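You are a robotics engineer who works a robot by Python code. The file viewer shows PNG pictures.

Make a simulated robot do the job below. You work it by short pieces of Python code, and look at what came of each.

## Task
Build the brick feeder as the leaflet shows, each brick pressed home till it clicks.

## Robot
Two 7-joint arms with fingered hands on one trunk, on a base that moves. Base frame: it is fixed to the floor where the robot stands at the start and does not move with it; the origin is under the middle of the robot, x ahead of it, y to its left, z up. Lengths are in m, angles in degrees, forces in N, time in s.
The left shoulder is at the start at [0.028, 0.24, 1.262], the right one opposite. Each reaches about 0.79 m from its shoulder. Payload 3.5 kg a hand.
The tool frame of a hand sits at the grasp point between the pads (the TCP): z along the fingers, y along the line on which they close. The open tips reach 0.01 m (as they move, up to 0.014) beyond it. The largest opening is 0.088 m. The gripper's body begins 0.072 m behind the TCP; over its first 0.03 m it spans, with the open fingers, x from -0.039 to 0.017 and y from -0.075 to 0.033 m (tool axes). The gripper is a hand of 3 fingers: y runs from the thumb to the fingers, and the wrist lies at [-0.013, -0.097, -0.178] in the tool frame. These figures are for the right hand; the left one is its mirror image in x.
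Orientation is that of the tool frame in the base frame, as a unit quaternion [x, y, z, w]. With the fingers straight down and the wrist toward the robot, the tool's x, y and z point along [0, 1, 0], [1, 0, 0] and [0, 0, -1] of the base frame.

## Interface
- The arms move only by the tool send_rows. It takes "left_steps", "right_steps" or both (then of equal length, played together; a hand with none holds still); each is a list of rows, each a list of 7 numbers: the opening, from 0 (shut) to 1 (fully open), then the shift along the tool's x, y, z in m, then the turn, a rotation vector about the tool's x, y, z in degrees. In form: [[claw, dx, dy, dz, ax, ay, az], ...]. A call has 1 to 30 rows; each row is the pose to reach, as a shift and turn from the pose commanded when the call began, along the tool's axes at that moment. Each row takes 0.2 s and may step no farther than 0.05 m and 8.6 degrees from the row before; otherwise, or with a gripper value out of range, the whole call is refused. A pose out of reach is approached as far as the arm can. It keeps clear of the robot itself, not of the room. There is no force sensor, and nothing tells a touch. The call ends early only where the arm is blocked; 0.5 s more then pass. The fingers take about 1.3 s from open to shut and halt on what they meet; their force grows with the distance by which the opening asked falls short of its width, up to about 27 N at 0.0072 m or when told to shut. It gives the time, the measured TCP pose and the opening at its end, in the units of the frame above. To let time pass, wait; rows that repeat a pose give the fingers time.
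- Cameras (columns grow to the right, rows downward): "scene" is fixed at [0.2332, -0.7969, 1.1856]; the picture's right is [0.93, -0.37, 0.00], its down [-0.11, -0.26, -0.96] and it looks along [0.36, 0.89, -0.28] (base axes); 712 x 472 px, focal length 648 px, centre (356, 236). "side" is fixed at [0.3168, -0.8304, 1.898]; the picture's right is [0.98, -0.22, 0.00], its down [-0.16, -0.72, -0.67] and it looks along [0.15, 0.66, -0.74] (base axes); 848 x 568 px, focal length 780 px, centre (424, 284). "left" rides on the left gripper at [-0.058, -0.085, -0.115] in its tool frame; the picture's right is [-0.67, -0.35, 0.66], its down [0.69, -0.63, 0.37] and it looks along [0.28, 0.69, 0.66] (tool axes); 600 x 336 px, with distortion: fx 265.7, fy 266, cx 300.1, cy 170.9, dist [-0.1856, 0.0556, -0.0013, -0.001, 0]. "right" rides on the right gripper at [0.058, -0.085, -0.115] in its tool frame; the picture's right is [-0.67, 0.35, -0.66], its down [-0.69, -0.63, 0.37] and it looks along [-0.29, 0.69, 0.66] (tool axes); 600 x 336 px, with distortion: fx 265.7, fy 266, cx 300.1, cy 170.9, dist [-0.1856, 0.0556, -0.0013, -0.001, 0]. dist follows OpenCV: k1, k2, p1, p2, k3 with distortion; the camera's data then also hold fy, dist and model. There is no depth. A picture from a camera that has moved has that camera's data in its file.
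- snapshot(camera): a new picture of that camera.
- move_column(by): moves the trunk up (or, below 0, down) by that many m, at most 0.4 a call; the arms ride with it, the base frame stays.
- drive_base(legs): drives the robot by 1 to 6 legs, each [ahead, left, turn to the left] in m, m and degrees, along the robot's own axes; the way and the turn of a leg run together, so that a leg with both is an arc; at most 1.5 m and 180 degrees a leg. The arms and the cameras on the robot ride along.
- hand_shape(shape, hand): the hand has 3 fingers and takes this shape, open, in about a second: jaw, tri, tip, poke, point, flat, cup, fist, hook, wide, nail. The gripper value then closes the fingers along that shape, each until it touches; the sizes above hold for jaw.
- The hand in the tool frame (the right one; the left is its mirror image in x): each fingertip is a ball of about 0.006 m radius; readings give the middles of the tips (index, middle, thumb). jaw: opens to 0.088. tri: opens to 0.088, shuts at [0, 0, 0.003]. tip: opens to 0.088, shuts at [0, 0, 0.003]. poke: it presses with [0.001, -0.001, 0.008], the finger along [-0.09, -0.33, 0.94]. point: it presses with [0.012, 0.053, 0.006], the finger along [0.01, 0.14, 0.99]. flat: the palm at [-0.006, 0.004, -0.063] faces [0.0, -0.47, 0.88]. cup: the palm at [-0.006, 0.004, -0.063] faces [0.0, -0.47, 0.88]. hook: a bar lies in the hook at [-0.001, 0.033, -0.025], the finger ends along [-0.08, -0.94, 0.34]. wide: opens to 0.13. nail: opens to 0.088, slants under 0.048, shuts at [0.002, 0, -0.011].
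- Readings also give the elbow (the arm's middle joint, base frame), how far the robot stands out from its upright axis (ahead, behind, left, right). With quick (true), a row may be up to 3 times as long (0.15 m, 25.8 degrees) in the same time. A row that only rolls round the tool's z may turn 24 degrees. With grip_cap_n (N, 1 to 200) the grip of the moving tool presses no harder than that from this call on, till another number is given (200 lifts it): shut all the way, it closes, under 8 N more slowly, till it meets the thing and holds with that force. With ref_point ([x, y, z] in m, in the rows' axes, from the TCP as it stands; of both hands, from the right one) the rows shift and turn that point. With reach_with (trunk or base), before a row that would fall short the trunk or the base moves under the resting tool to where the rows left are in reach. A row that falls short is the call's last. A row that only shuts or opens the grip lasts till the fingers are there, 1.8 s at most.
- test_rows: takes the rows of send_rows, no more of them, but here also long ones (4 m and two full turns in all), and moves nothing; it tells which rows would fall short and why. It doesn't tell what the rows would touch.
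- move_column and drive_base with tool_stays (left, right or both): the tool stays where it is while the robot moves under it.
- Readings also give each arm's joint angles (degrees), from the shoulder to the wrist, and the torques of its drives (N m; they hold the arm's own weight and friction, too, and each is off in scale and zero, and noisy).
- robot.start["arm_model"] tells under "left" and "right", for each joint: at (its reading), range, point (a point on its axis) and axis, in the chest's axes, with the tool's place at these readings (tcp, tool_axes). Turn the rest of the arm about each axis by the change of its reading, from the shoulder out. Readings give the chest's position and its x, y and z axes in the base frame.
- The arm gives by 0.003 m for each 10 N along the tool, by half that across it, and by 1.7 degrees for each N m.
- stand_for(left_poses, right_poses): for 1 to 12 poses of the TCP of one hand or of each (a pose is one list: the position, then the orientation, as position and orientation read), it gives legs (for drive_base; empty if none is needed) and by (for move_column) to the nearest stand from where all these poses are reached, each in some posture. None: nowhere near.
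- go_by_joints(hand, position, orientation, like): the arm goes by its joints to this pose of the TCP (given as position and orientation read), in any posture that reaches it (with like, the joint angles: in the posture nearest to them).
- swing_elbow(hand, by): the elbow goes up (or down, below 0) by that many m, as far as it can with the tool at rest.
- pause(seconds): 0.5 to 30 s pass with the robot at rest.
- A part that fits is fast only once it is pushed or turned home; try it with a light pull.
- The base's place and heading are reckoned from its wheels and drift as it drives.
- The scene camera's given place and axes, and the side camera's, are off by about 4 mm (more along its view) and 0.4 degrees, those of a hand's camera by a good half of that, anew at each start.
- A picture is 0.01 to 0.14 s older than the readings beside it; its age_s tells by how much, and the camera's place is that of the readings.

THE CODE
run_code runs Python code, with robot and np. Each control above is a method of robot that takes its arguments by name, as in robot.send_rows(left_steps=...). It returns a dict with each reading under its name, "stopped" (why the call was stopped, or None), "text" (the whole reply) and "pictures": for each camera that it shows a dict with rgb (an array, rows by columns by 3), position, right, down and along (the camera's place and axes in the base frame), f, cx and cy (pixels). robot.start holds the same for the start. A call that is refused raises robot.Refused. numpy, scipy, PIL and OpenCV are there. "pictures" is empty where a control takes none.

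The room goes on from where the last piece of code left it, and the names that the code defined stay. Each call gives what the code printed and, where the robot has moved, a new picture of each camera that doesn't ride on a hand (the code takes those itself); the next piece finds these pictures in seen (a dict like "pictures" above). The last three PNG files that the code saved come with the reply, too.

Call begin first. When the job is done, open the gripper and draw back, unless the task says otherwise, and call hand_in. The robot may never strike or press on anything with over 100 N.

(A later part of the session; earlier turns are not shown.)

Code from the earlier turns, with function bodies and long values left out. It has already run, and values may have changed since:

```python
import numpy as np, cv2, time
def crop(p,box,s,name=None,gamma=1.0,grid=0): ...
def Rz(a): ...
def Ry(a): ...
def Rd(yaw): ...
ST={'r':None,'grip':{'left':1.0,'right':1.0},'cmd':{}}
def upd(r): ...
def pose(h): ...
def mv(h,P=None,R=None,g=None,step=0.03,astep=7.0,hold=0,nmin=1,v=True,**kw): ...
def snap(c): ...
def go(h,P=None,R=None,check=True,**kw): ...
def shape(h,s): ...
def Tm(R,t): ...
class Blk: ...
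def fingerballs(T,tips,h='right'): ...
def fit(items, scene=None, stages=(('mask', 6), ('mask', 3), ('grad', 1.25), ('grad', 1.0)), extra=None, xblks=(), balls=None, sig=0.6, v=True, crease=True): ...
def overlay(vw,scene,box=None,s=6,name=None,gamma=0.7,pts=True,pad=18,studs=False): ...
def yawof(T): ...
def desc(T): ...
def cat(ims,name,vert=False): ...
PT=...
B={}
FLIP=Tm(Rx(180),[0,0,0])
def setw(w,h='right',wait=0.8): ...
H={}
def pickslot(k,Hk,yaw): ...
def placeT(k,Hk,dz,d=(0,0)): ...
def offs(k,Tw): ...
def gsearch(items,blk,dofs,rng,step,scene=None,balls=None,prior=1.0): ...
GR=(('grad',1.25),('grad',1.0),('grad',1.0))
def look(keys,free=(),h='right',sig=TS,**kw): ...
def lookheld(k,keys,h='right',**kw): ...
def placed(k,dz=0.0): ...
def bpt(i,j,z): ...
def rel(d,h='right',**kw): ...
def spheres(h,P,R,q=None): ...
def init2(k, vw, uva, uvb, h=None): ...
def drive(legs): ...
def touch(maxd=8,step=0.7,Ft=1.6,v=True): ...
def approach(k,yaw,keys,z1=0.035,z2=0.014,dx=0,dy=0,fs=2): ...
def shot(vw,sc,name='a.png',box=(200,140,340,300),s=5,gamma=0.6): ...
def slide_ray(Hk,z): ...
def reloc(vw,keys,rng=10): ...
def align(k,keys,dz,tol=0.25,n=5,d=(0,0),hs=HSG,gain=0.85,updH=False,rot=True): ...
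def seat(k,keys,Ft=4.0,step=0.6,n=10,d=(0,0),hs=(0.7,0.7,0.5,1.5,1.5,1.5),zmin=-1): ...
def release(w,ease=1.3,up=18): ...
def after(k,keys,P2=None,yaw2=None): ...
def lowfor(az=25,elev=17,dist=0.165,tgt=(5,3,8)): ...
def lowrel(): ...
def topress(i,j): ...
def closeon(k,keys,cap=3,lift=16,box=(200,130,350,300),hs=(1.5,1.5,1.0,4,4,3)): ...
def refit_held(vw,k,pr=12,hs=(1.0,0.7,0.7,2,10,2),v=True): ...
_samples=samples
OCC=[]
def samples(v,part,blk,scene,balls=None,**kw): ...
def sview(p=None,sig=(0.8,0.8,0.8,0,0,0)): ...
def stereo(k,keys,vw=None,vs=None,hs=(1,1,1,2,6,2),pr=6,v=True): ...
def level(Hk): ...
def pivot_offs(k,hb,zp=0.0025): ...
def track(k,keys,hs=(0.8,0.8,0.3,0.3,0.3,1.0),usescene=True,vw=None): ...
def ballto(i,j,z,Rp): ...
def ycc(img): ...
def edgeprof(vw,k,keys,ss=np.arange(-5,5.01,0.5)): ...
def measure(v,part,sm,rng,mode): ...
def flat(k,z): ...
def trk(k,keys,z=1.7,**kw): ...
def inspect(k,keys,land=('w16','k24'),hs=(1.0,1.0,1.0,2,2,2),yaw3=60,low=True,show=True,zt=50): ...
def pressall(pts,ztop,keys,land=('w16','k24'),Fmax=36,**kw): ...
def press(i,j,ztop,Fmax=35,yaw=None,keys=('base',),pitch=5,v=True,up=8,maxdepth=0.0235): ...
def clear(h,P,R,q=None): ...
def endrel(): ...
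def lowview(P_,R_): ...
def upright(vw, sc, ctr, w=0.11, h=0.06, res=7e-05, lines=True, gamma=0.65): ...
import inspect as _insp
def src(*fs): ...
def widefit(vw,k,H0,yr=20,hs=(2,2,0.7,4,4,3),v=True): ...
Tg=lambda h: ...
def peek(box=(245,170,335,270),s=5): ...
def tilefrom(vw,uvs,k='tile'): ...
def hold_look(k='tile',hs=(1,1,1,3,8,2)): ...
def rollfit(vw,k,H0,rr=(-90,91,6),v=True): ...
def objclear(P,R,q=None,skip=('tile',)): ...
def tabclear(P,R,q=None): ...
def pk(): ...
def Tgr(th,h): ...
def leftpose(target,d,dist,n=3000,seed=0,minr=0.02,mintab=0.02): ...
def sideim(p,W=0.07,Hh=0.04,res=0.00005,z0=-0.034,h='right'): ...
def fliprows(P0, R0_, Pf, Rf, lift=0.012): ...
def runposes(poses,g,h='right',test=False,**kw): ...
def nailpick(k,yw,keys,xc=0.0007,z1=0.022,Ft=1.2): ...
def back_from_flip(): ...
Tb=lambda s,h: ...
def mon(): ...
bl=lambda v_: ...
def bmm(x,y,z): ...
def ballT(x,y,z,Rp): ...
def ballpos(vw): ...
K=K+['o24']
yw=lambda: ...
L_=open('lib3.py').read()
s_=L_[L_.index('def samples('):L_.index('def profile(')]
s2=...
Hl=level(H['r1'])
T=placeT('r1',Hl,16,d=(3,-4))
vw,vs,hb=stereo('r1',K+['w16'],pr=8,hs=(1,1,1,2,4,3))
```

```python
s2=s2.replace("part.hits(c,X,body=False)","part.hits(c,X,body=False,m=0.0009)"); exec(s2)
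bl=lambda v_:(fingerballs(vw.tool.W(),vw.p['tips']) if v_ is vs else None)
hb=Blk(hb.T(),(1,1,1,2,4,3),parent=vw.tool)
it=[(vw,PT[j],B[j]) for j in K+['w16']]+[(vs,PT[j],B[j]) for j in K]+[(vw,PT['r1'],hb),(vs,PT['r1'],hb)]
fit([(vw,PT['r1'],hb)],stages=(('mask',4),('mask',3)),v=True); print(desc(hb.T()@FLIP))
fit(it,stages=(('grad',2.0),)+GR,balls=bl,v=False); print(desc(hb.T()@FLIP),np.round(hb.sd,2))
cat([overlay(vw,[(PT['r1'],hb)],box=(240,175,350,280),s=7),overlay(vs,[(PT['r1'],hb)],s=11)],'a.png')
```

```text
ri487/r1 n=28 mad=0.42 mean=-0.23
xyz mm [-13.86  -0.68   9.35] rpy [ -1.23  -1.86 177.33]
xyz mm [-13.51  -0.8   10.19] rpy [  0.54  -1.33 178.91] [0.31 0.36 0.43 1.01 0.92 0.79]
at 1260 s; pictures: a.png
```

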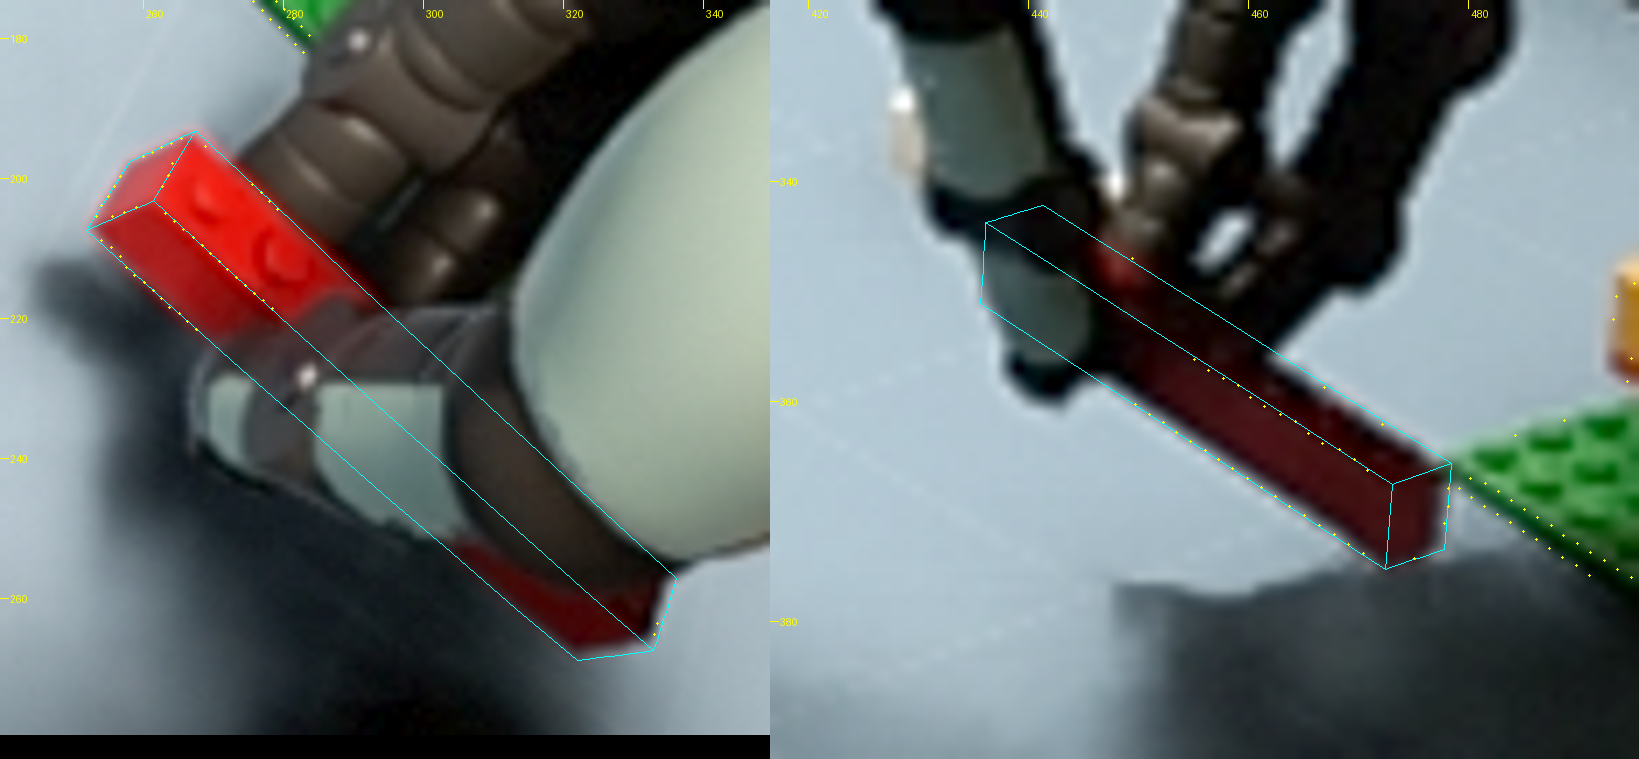

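```python
Hr=hb.T()@Tm(Ry(-0.4),[0,0,0]); print(desc(Hr@FLIP)); H['r1']=slide_ray(hb.T(),0.0105)
T=placeT('r1',H['r1'],14,d=(2.5,-3)); go('right',T[:3,3],T[:3,:3],step=0.012,hold=1,v=False)
vw,hb=align('r1',K,8.0,d=(2.0,-2.0),tol=0.5,n=3)
vw,hb=align('r1',K,4.6,d=(1.5,-1.5),tol=0.4,n=3)
vw,vs,hb=stereo('r1',K,pr=0,hs=(0.5,0.5,0.5,1,2,1.5)); print(offs('r1',hb.W()))
cat([overlay(vw,[(PT['r1'],hb),(PT['o24'],B['o24'])],box=(215,150,350,280),s=6),overlay(vs,[(PT['r1'],hb),(PT['rp'],B['rp'])],s=9,gamma=0.5)],'a.png')
```

```text
xyz mm [-13.51  -0.8   10.19] rpy [  0.54  -0.93 178.91]
 align [ 3.61 -6.47 14.15  0.26  0.23 -0.07] hand [ 0.06  0.04  0.02 -0.35  0.1   0.01]
 align [ 2.81 -2.74  8.52  0.34  0.11 -0.04] hand [ 0.05  0.08  0.02 -0.33 -0.    0.01]
 align [ 1.93 -1.86  8.26  0.43  0.18 -0.03] hand [ 0.05  0.07  0.02 -0.43  0.07  0.03]
 align [ 1.93 -1.86  8.28  0.39  0.17 -0.04] hand [ 0.05  0.06  0.02 -0.39  0.08  0.03]
 align [ 1.38 -1.28  5.34  0.27  0.19 -0.3 ] hand [ 0.21  0.13  0.02 -0.27  0.06  0.26]
 align [ 1.33 -1.53  4.86  0.01  0.2  -0.48] hand [0.46 0.2  0.02 0.   0.08 0.95]
 align [ 1.73 -2.25  4.41  0.16 -0.63  1.34] hand [ 0.08 -0.14  0.03 -0.29 -0.71 -0.36]
ri496/base n=196 mad=0.08 mean=+0.01; ri496/k1 n=21 mad=0.20 mean=+0.18; ri496/rp n=30 mad=0.16 mean=+0.10; ri496/tile n=5 mad=0.04 mean=+0.04; ri496/o24 n=120 mad=0.07 mean=+0.04; sc497/base n=86 mad=0.08 mean=-0.01; sc497/k1 n=6 mad=0.21 mean=+0.02; sc497/rp n=16 mad=0.30 mean=+0.14; sc497/o24 n=5 mad=0.28 mean=+0.28; ri496/r1 n=43 mad=0.05 mean=+0.01; sc497/r1 n=14 mad=0.08 mean=+0.07
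held xyz mm [-13.74  -0.58  10.55] rpy [  0.72  -0.02 178.61] [0.32 0.36 0.39 0.77 1.01 0.88]
[ 1.8616 -2.1025  4.4059  0.0716 -1.2344  1.2831]
at 1266 s; pictures: scene, side, a.png
```

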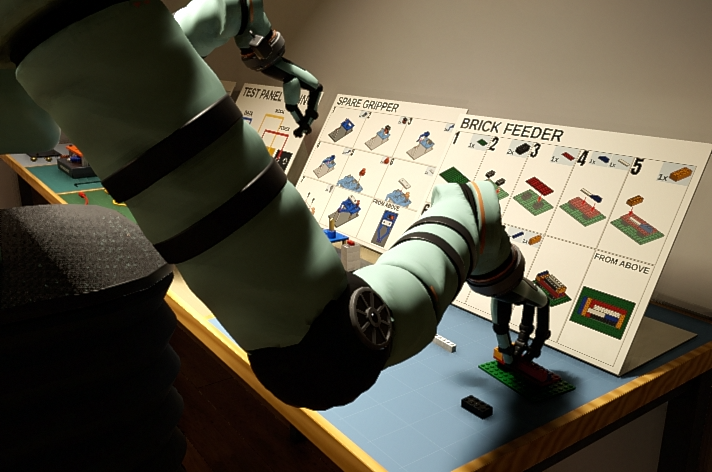

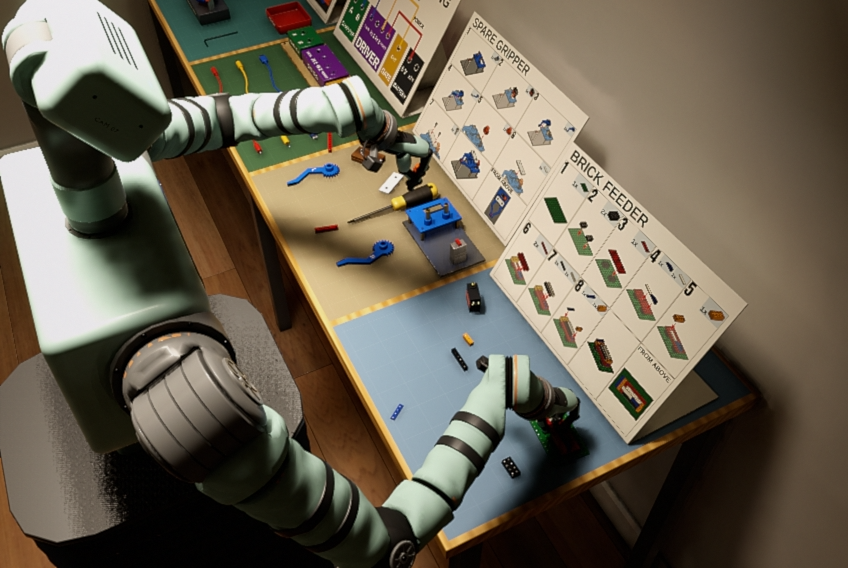

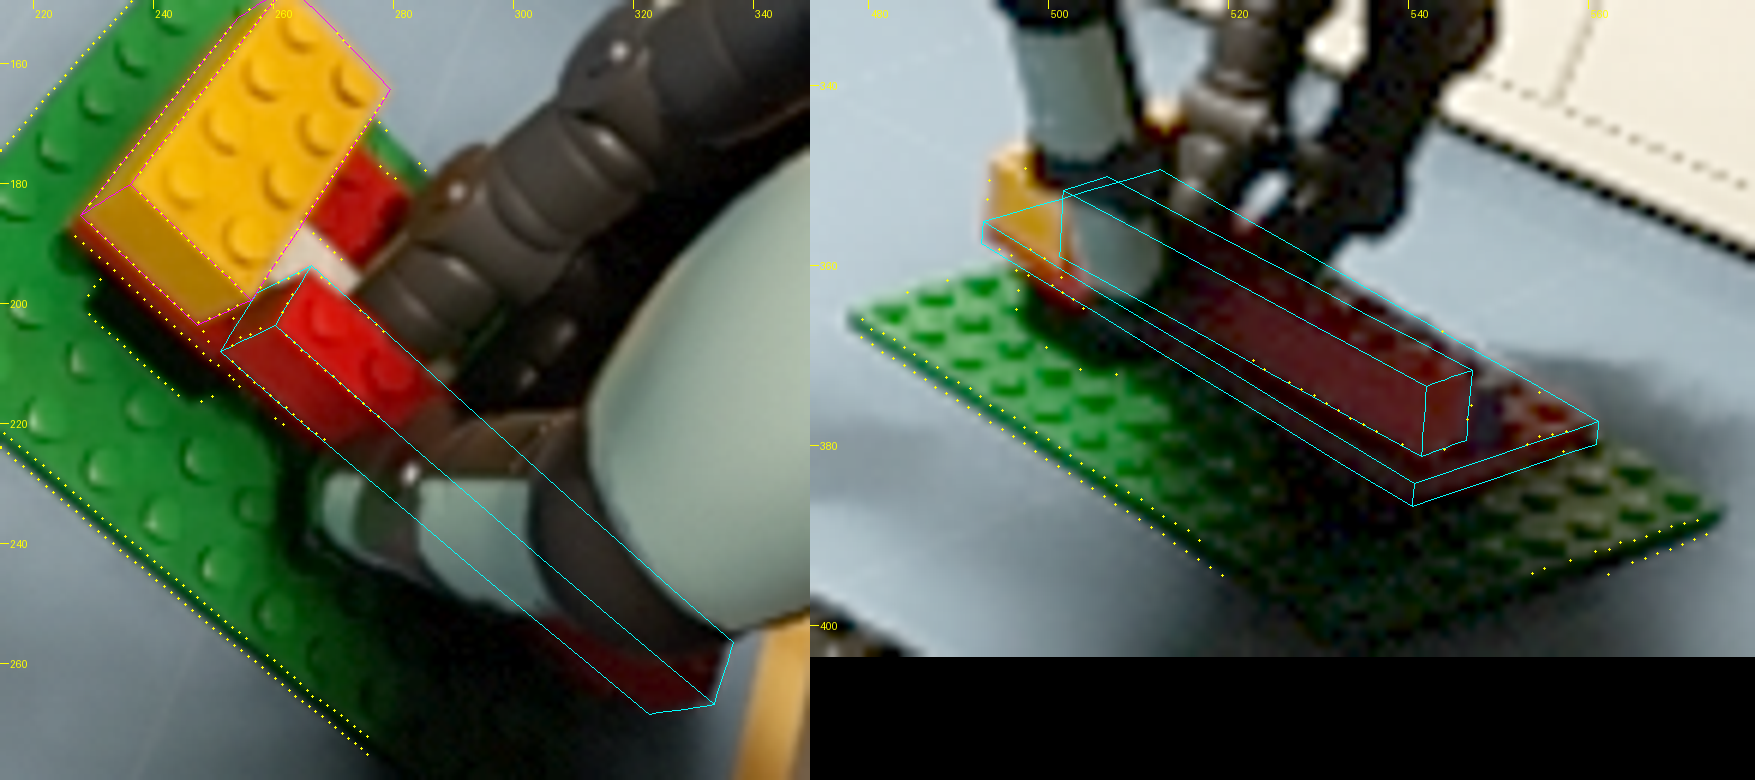

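```python
H['r1']=hb.T()
Rb=B['base'].W()[:3,:3]
def rot_about(c,a):
    pc,Rc=ST['cmd']['right']; P,_=pose('right'); d=c-P
    mv('right',pc+d-Rz(a)@d,Rz(a)@Rc,hold=1,v=False)
def rep(k,hs=(0.7,0.7,0.3,1,1.5,1.5)):
    vw,hb=lookheld(k,K,hs=hs,v=False); o=offs(k,hb.W()); print(' ',np.round(o,2),'hand',np.round(hb.x,2),'corr',np.round(vw.tool.x[:3],1),ST['r']['right_grip_width']); return vw,hb,o
rot_about(hb.W()[:3,3],-0.8); vw,hb,o=rep('r1')
rel(Rb@np.array([-0.5,-o[1]*0.9,0]),step=0.0007,hold=2); vw,hb,o=rep('r1')
rel(Rb@np.array([-o[0],-o[1]+0.1,0]),step=0.0007,hold=2); vw,hb,o=rep('r1')
vw,hb=seat('r1',K,Ft=2.5,d=(-0.1,0.1),n=7)
vs=sview(); sc=[(PT[j],B[j]) for j in K]; gsearch([(vs,PT[j],B[j]) for j in K],vs.loc,[0,2],[2]*2,[.2]*2)
cat([overlay(vw,[(PT['r1'],hb),(PT['o24'],B['o24'])],box=(215,150,350,280),s=6),overlay(vs,[(PT['r1'],hb),(PT['rp'],B['rp'])],s=9,gamma=0.45)],'a.png')
```

```text
[ 2.61 -1.89  3.8   0.22 -1.32  0.53] hand [-0.04 -0.    0.01 -0.17 -0.1  -0.15] corr [-1.8  0.7  0.3] 0.0028
  [ 2.04 -0.23  4.6   0.42 -1.34 -0.07] hand [-0.11 -0.07  0.02 -0.28 -0.13  0.36] corr [-0.5 -0.4  0.1] 0.0028
  [ 0.17 -0.18  4.45  0.49 -1.29 -0.22] hand [-0.01 -0.1   0.03 -0.37 -0.04  0.48] corr [-1.8 -0.9 -0.7] 0.0028
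 seat [-0.22 -0.02  3.71  0.5  -1.72 -0.12] F 0.1 hand [ 0.21  0.05  0.08 -0.39 -0.5   0.3 ] 0.0028
 seat [-0.14  0.17  3.48  0.55 -1.72 -0.01] F 1.0 hand [ 0.29  0.06  0.07 -0.45 -0.55  0.13] 0.0028
 seat [-0.16  0.13  3.52  0.44 -1.75 -0.  ] F 1.2 hand [ 0.3   0.06  0.07 -0.33 -0.57  0.11] 0.0028
 seat [-0.24  0.14  3.46  0.56 -1.95  0.08] F 3.9 hand [ 0.33  0.11  0.06 -0.42 -0.76  0.02] 0.0028
at 1271 s; pictures: scene, side, a.png
```

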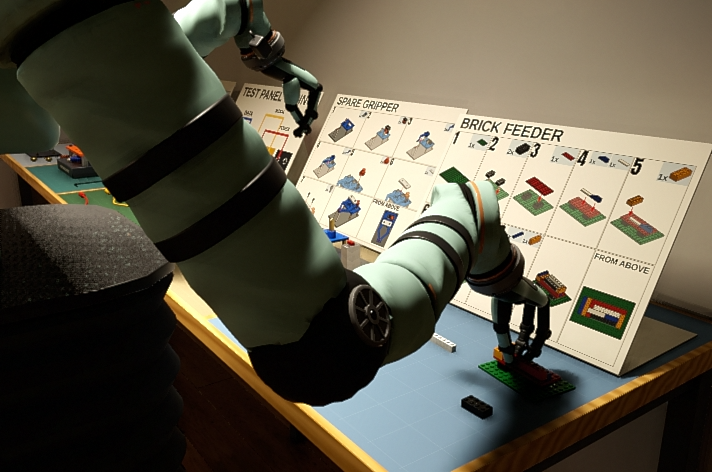

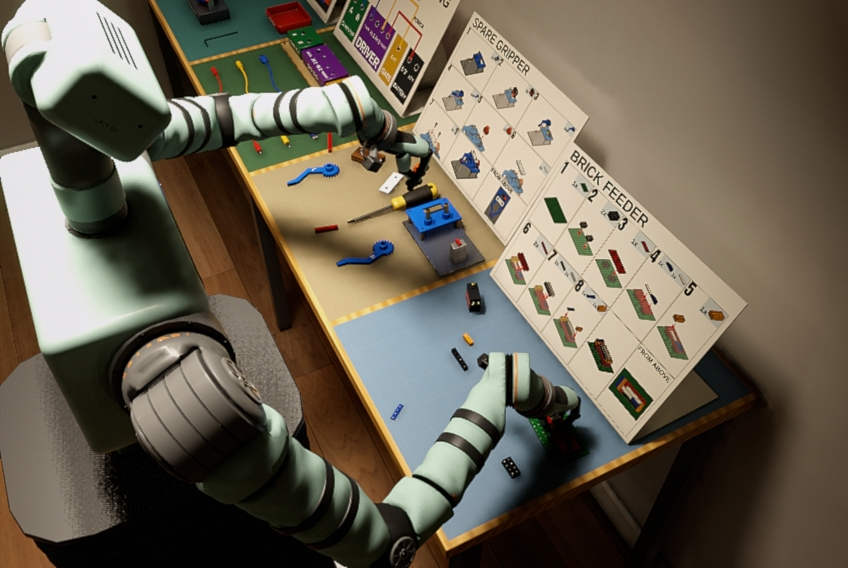

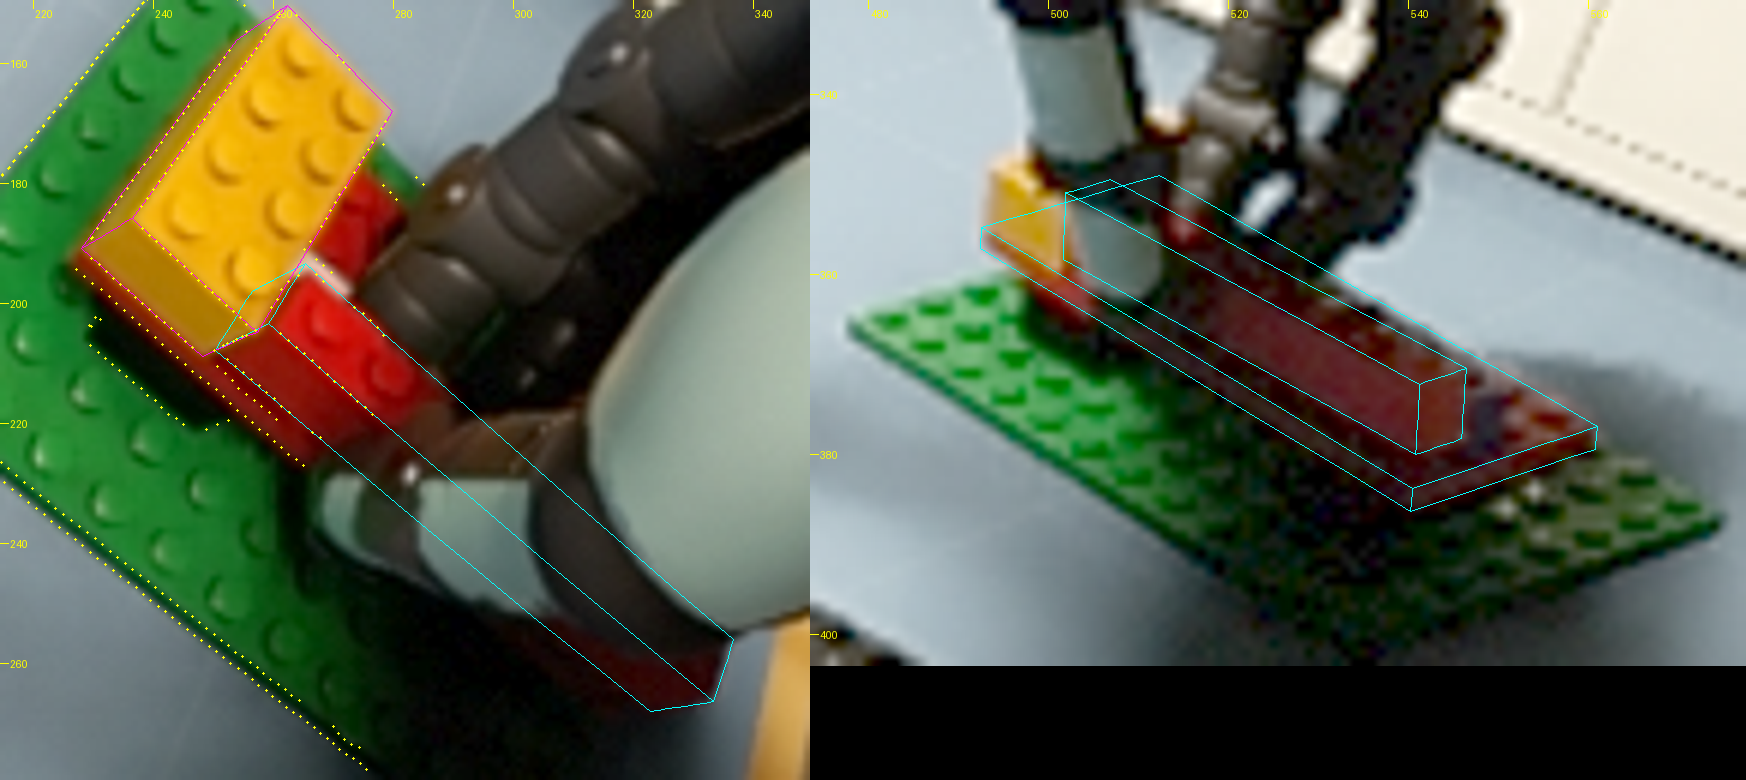

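```python
rel([0,0,1.2],step=0.0006,hold=1); vw,hb,o=rep('r1')
if o[1]>-0.05:
    rel(Rb@np.array([0,-o[1]-0.2,0]),hold=2); vw,hb,o=rep('r1')
p_before=vw.p
setw(0.0125); p1=snap('right')
rel([0,0,20],step=0.004,hold=1)
placed('r1',1.4); VMAX=999
cat([crop(p_before,(230,170,350,280),6,gamma=0.6),crop(p1,(230,170,350,280),6,gamma=0.6)],'b.png')
b=inspect('r1',K)
```

```text
[-0.29 -0.3   3.75  0.68 -2.29 -0.23] hand [ 0.62  0.09  0.05 -0.58 -1.07  0.28] corr [-1.7 -0.3 -0.2] 0.0027
grip right 0.0127 [[0.0066, 0.0117, 0.0036], [-0.008, 0.0112, 0.0026], [0.0001, -0.0138, 0.0017]] None
0.0128 [[0.0066, 0.0117, 0.0036], [-0.008, 0.0112, 0.0026], [0.0001, -0.0138, 0.0017]]
r1 offs [-0.31 -0.88  0.89 -2.78 -0.46 -0.14] sd [0.08 0.13 0.06 0.73 0.16 0.2 ]
base xyz mm [ 678.79 -219.35  799.32] rpy [  0.     0.   -80.69]
at 1286 s; pictures: scene, side, b.png, a.png
```

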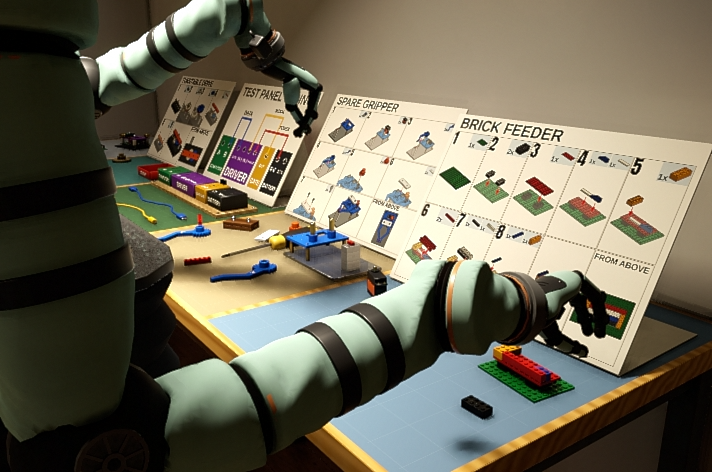

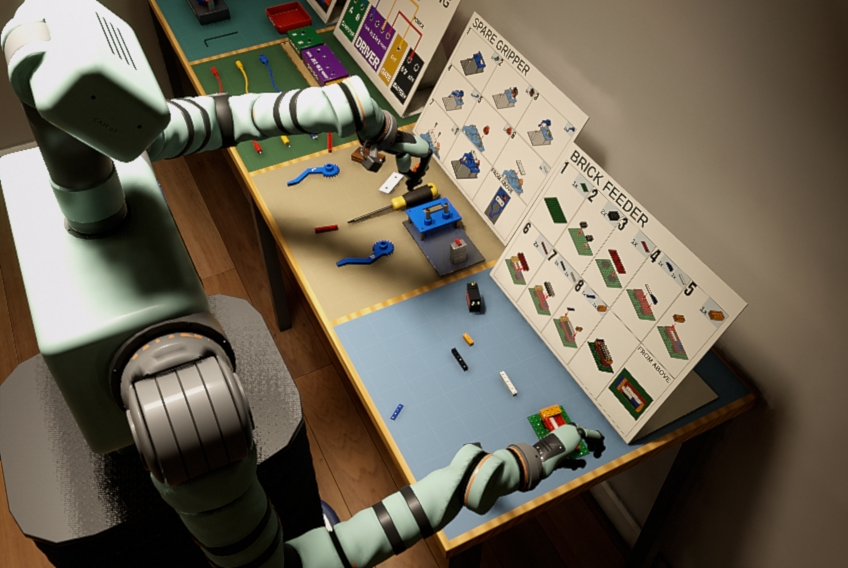

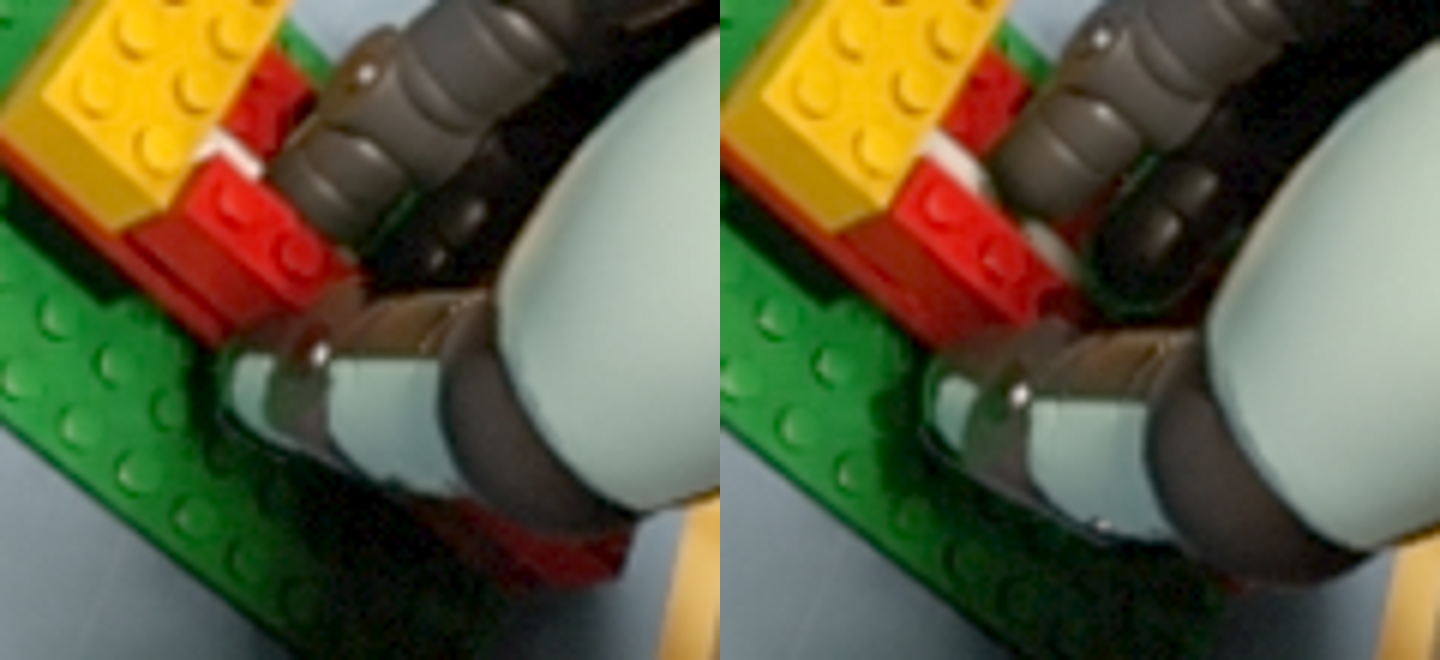

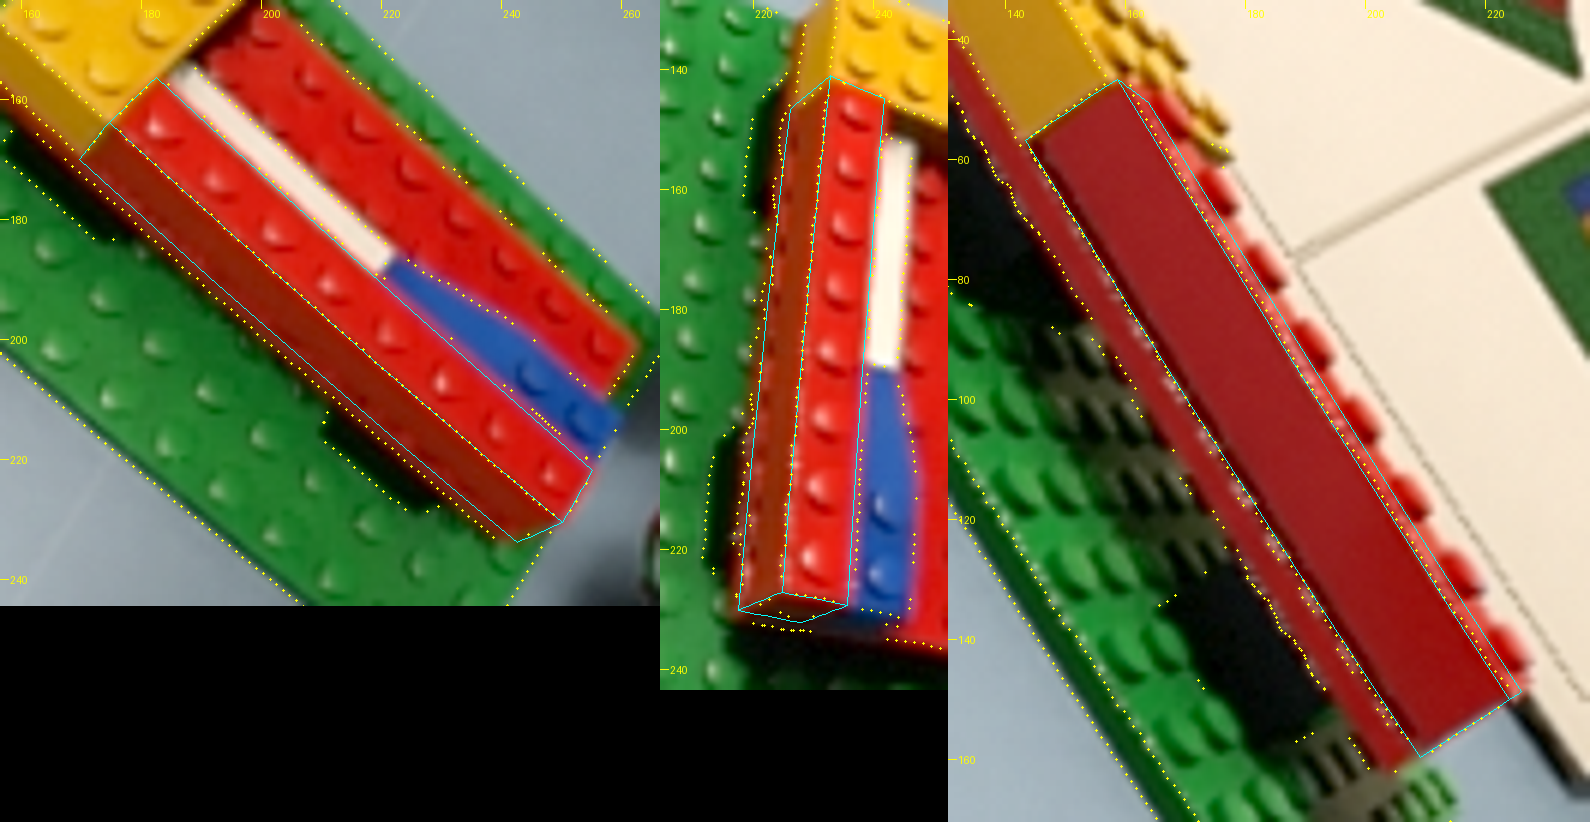

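```python
ve=lowview(*endrel())
placed('r1',1.4)
st=[(ve,PT[j],B[j]) for j in K]; gsearch(st,ve.tool,[0,1,2],[3]*3,[.3]*3,scene=[(PT['r1'],B['r1'])]); fit(st,stages=GR,scene=[(PT['r1'],B['r1'])])
sc=[(PT[j],B[j]) for j in K+['r1']]
cat([upright(ve,sc,bpt(10,3,20),w=0.06,h=0.032,res=0.00007),upright(ve,sc,bpt(10,3,20),w=0.06,h=0.032,res=0.00007,lines=False)],'a.png')
vlow=inspect.views[2]
cat([upright(vlow,sc,bpt(6,2,20),w=0.1,h=0.028,res=0.00006),upright(vlow,sc,bpt(6,2,20),w=0.1,h=0.028,res=0.00006,lines=False)],'b.png',vert=True)
```

```text
ri511/base n=154 mad=0.11 mean=-0.02; ri511/k1 n=11 mad=0.18 mean=+0.18; ri511/k2 n=17 mad=0.21 mean=+0.03; ri511/rp n=105 mad=0.22 mean=+0.17; ri511/slope n=20 mad=0.53 mean=+0.53; ri511/o24 n=9 mad=0.50 mean=+0.47
at 1292 s; pictures: scene, side, a.png, b.png
```

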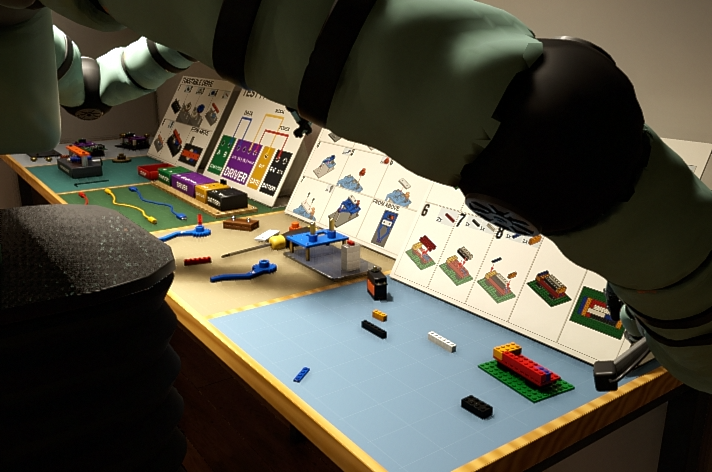

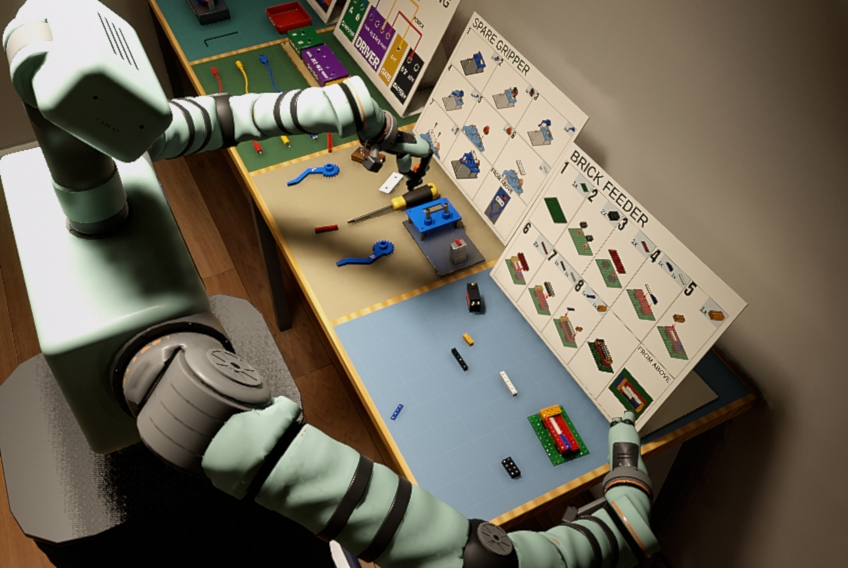

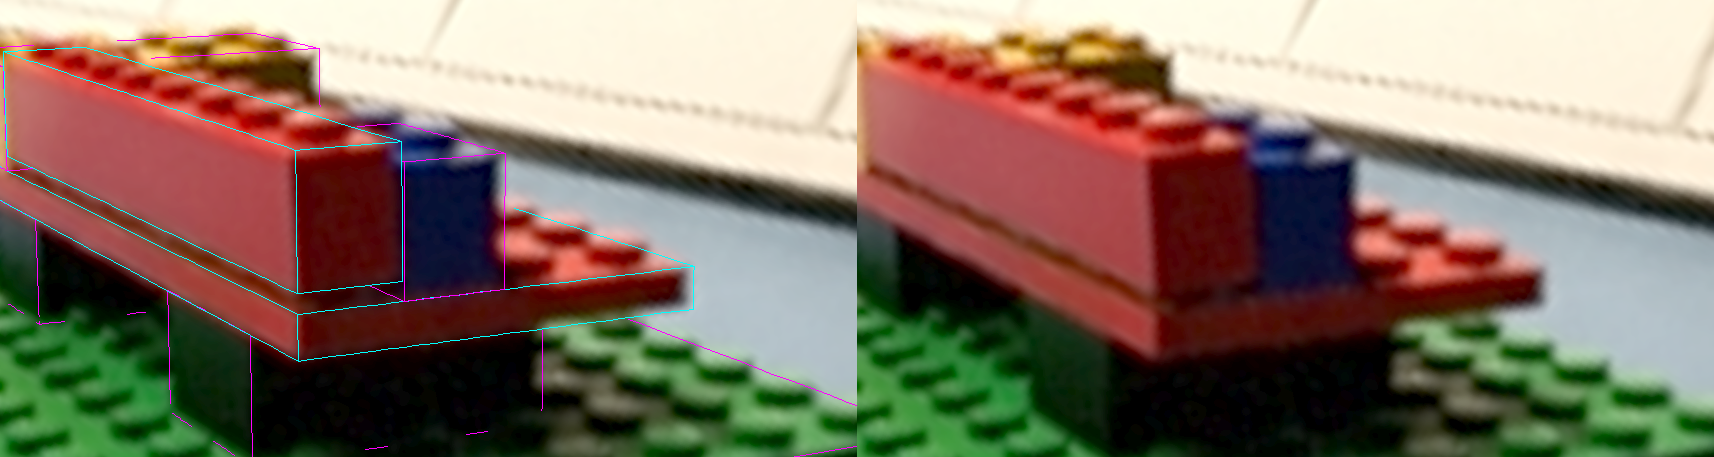

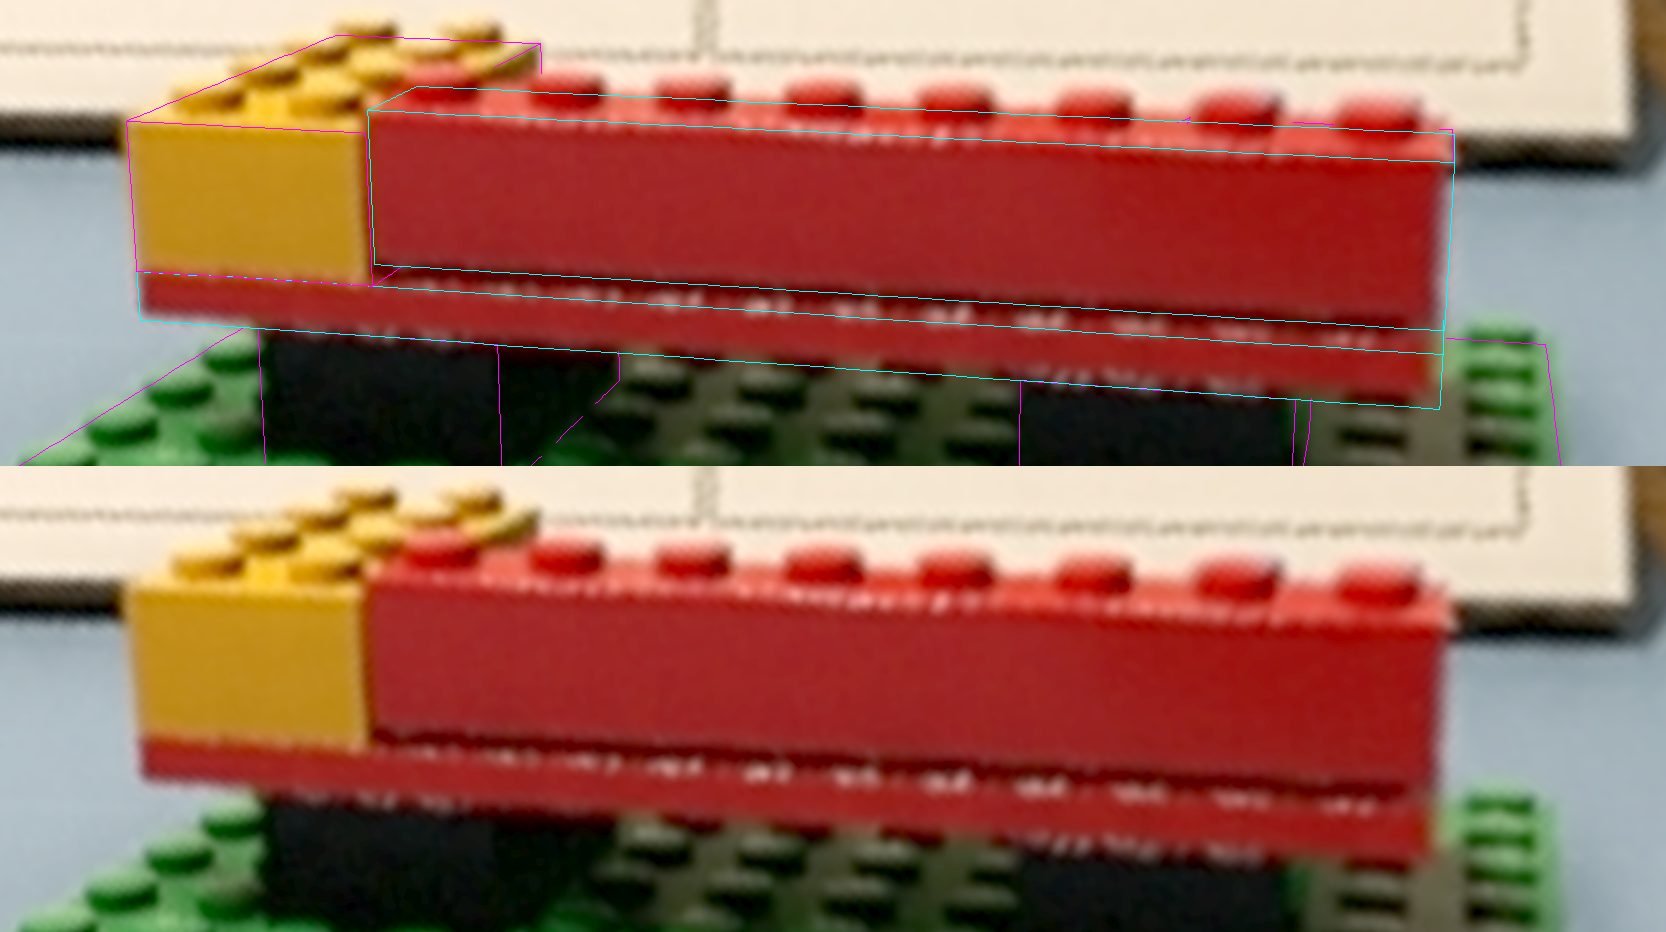

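```python
P_,R_=ST['cmd']['right']; go('right',P_+[-0.03,0,0.02],v=False)
go('right',[0.64,-0.24,0.91],Rd(60),v=False)
shape('right','poke'); upd(robot.pause(seconds=1.0))
yb=yawof(B['base'].W())+90
LAND=['w16','k24','k16']
def pressrow(k,pts,j,ztop,yaw=None,keys=None,zs=75):
    keys=keys or K
    for (i_,F_,dz_) in pts:
        yy=yawof(B['base'].W())+180 if yaw is None else yaw
        press(i_,j,ztop+dz_,Fmax=F_,yaw=yy,keys=keys)
        rel([0,0,8],step=0.005,hold=1)
        vw=look(keys+LAND,free=['base'],fs=3,v=False,scene=[(PT[k],B[k])]); print('  base',desc(B['base'].W()))
    return vw
go('right',bpt(4.5,2,75),Rd(yb+90),v=False)
placed('r1',1.0); OCC=[(PT['r1'],B['r1'])]
vw=pressrow('r1',[(4.5,34,1.2)],2,27.1)
cat([crop(press.loaded.p,(200,130,340,290),5,gamma=0.7),overlay(vw,[(PT[j],B[j]) for j in ['base','r1','o24']],box=(180,130,340,320),s=4)],'a.png')
```

```text
press 4.5 2 [(4.0, 5.3, 836.6), (8.0, 12.2, 836.5), (12.0, 20.4, 836.1), (16.0, 28.0, 836.1), (19.1, 34.3, 836.0)] [-1.3 -1.5 35.7] [0.0015, -0.0021, 0.0021]
  base xyz mm [ 678.23 -215.14  799.32] rpy [  0.     0.   -80.74]
at 1324 s; pictures: scene, side, a.png
```

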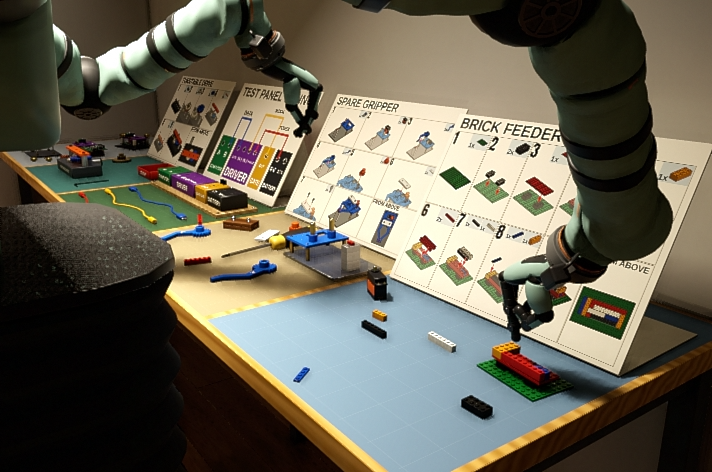

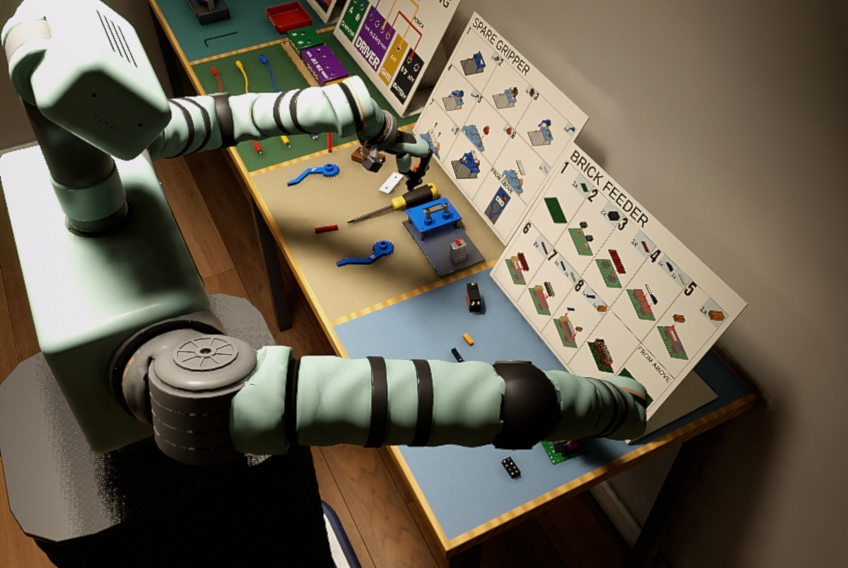

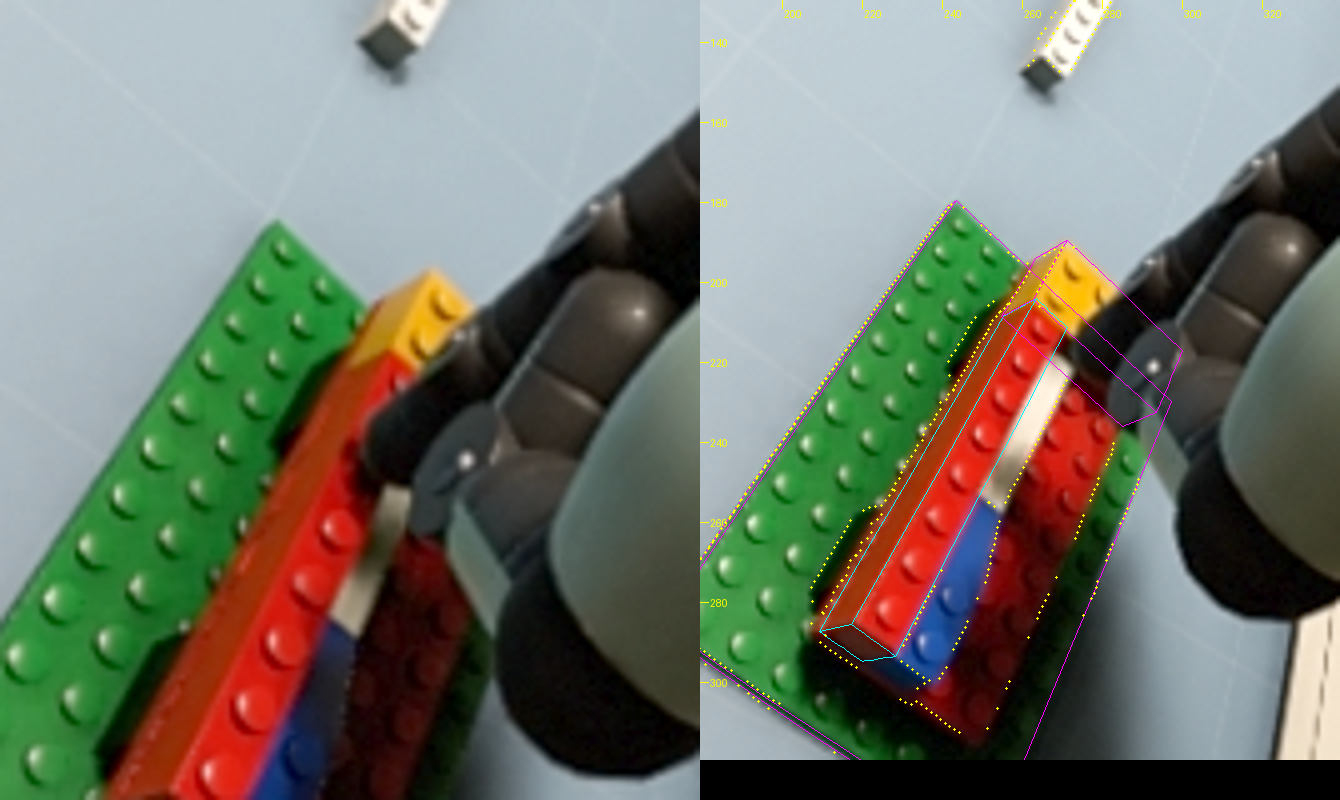

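```python
vw=pressrow('r1',[(8.5,34,0.8),(6.5,34,0.1)],2,27.1)
OCC=[]
def frontcheck(keys,ctr,w=0.1,h=0.032,name='b.png'):
    vl=lowview(*lowrel())
    st=[(vl,PT[j],B[j]) for j in keys]; gsearch(st,vl.tool,[0,1,2],[3]*3,[.3]*3); fit(st,stages=GR,v=False)
    sc=[(PT[j],B[j]) for j in keys]
    cat([upright(vl,sc,ctr,w=w,h=h,res=0.00006),upright(vl,sc,ctr,w=w,h=h,res=0.00006,lines=False)],name,vert=True); return vl
go('right',bpt(6,2,75),v=False); go('right',bpt(6,2,80),Rd(yb+20),v=False); print(ST['r']['right_elbow'])
placed('r1',0)
vl=frontcheck(K+['r1'],bpt(6,2,20))
```

```text
press 8.5 2 [(4.0, 4.6, 836.3), (8.0, 11.6, 835.8), (12.0, 19.0, 835.3), (16.0, 25.8, 835.9), (20.0, 32.6, 835.0), (21.0, 36.2, 835.0)] [-4.1 -4.6 40.7] [0.0014, -0.0022, 0.0012]
  base xyz mm [ 679.57 -210.23  799.32] rpy [  0.     0.   -80.62]
press 6.5 2 [(4.0, 4.0, 835.3), (8.0, 16.2, 834.9), (12.0, 25.8, 834.2), (16.0, 36.0, 834.3)] [-1.4 10.1 27.5] [0.0026, -0.0072, -0.0012]
  base xyz mm [ 679.3  -203.06  799.32] rpy [  0.     0.   -80.47]
[0.5038, -0.4596, 1.2645]
at 1376 s; pictures: scene, side, b.png
```

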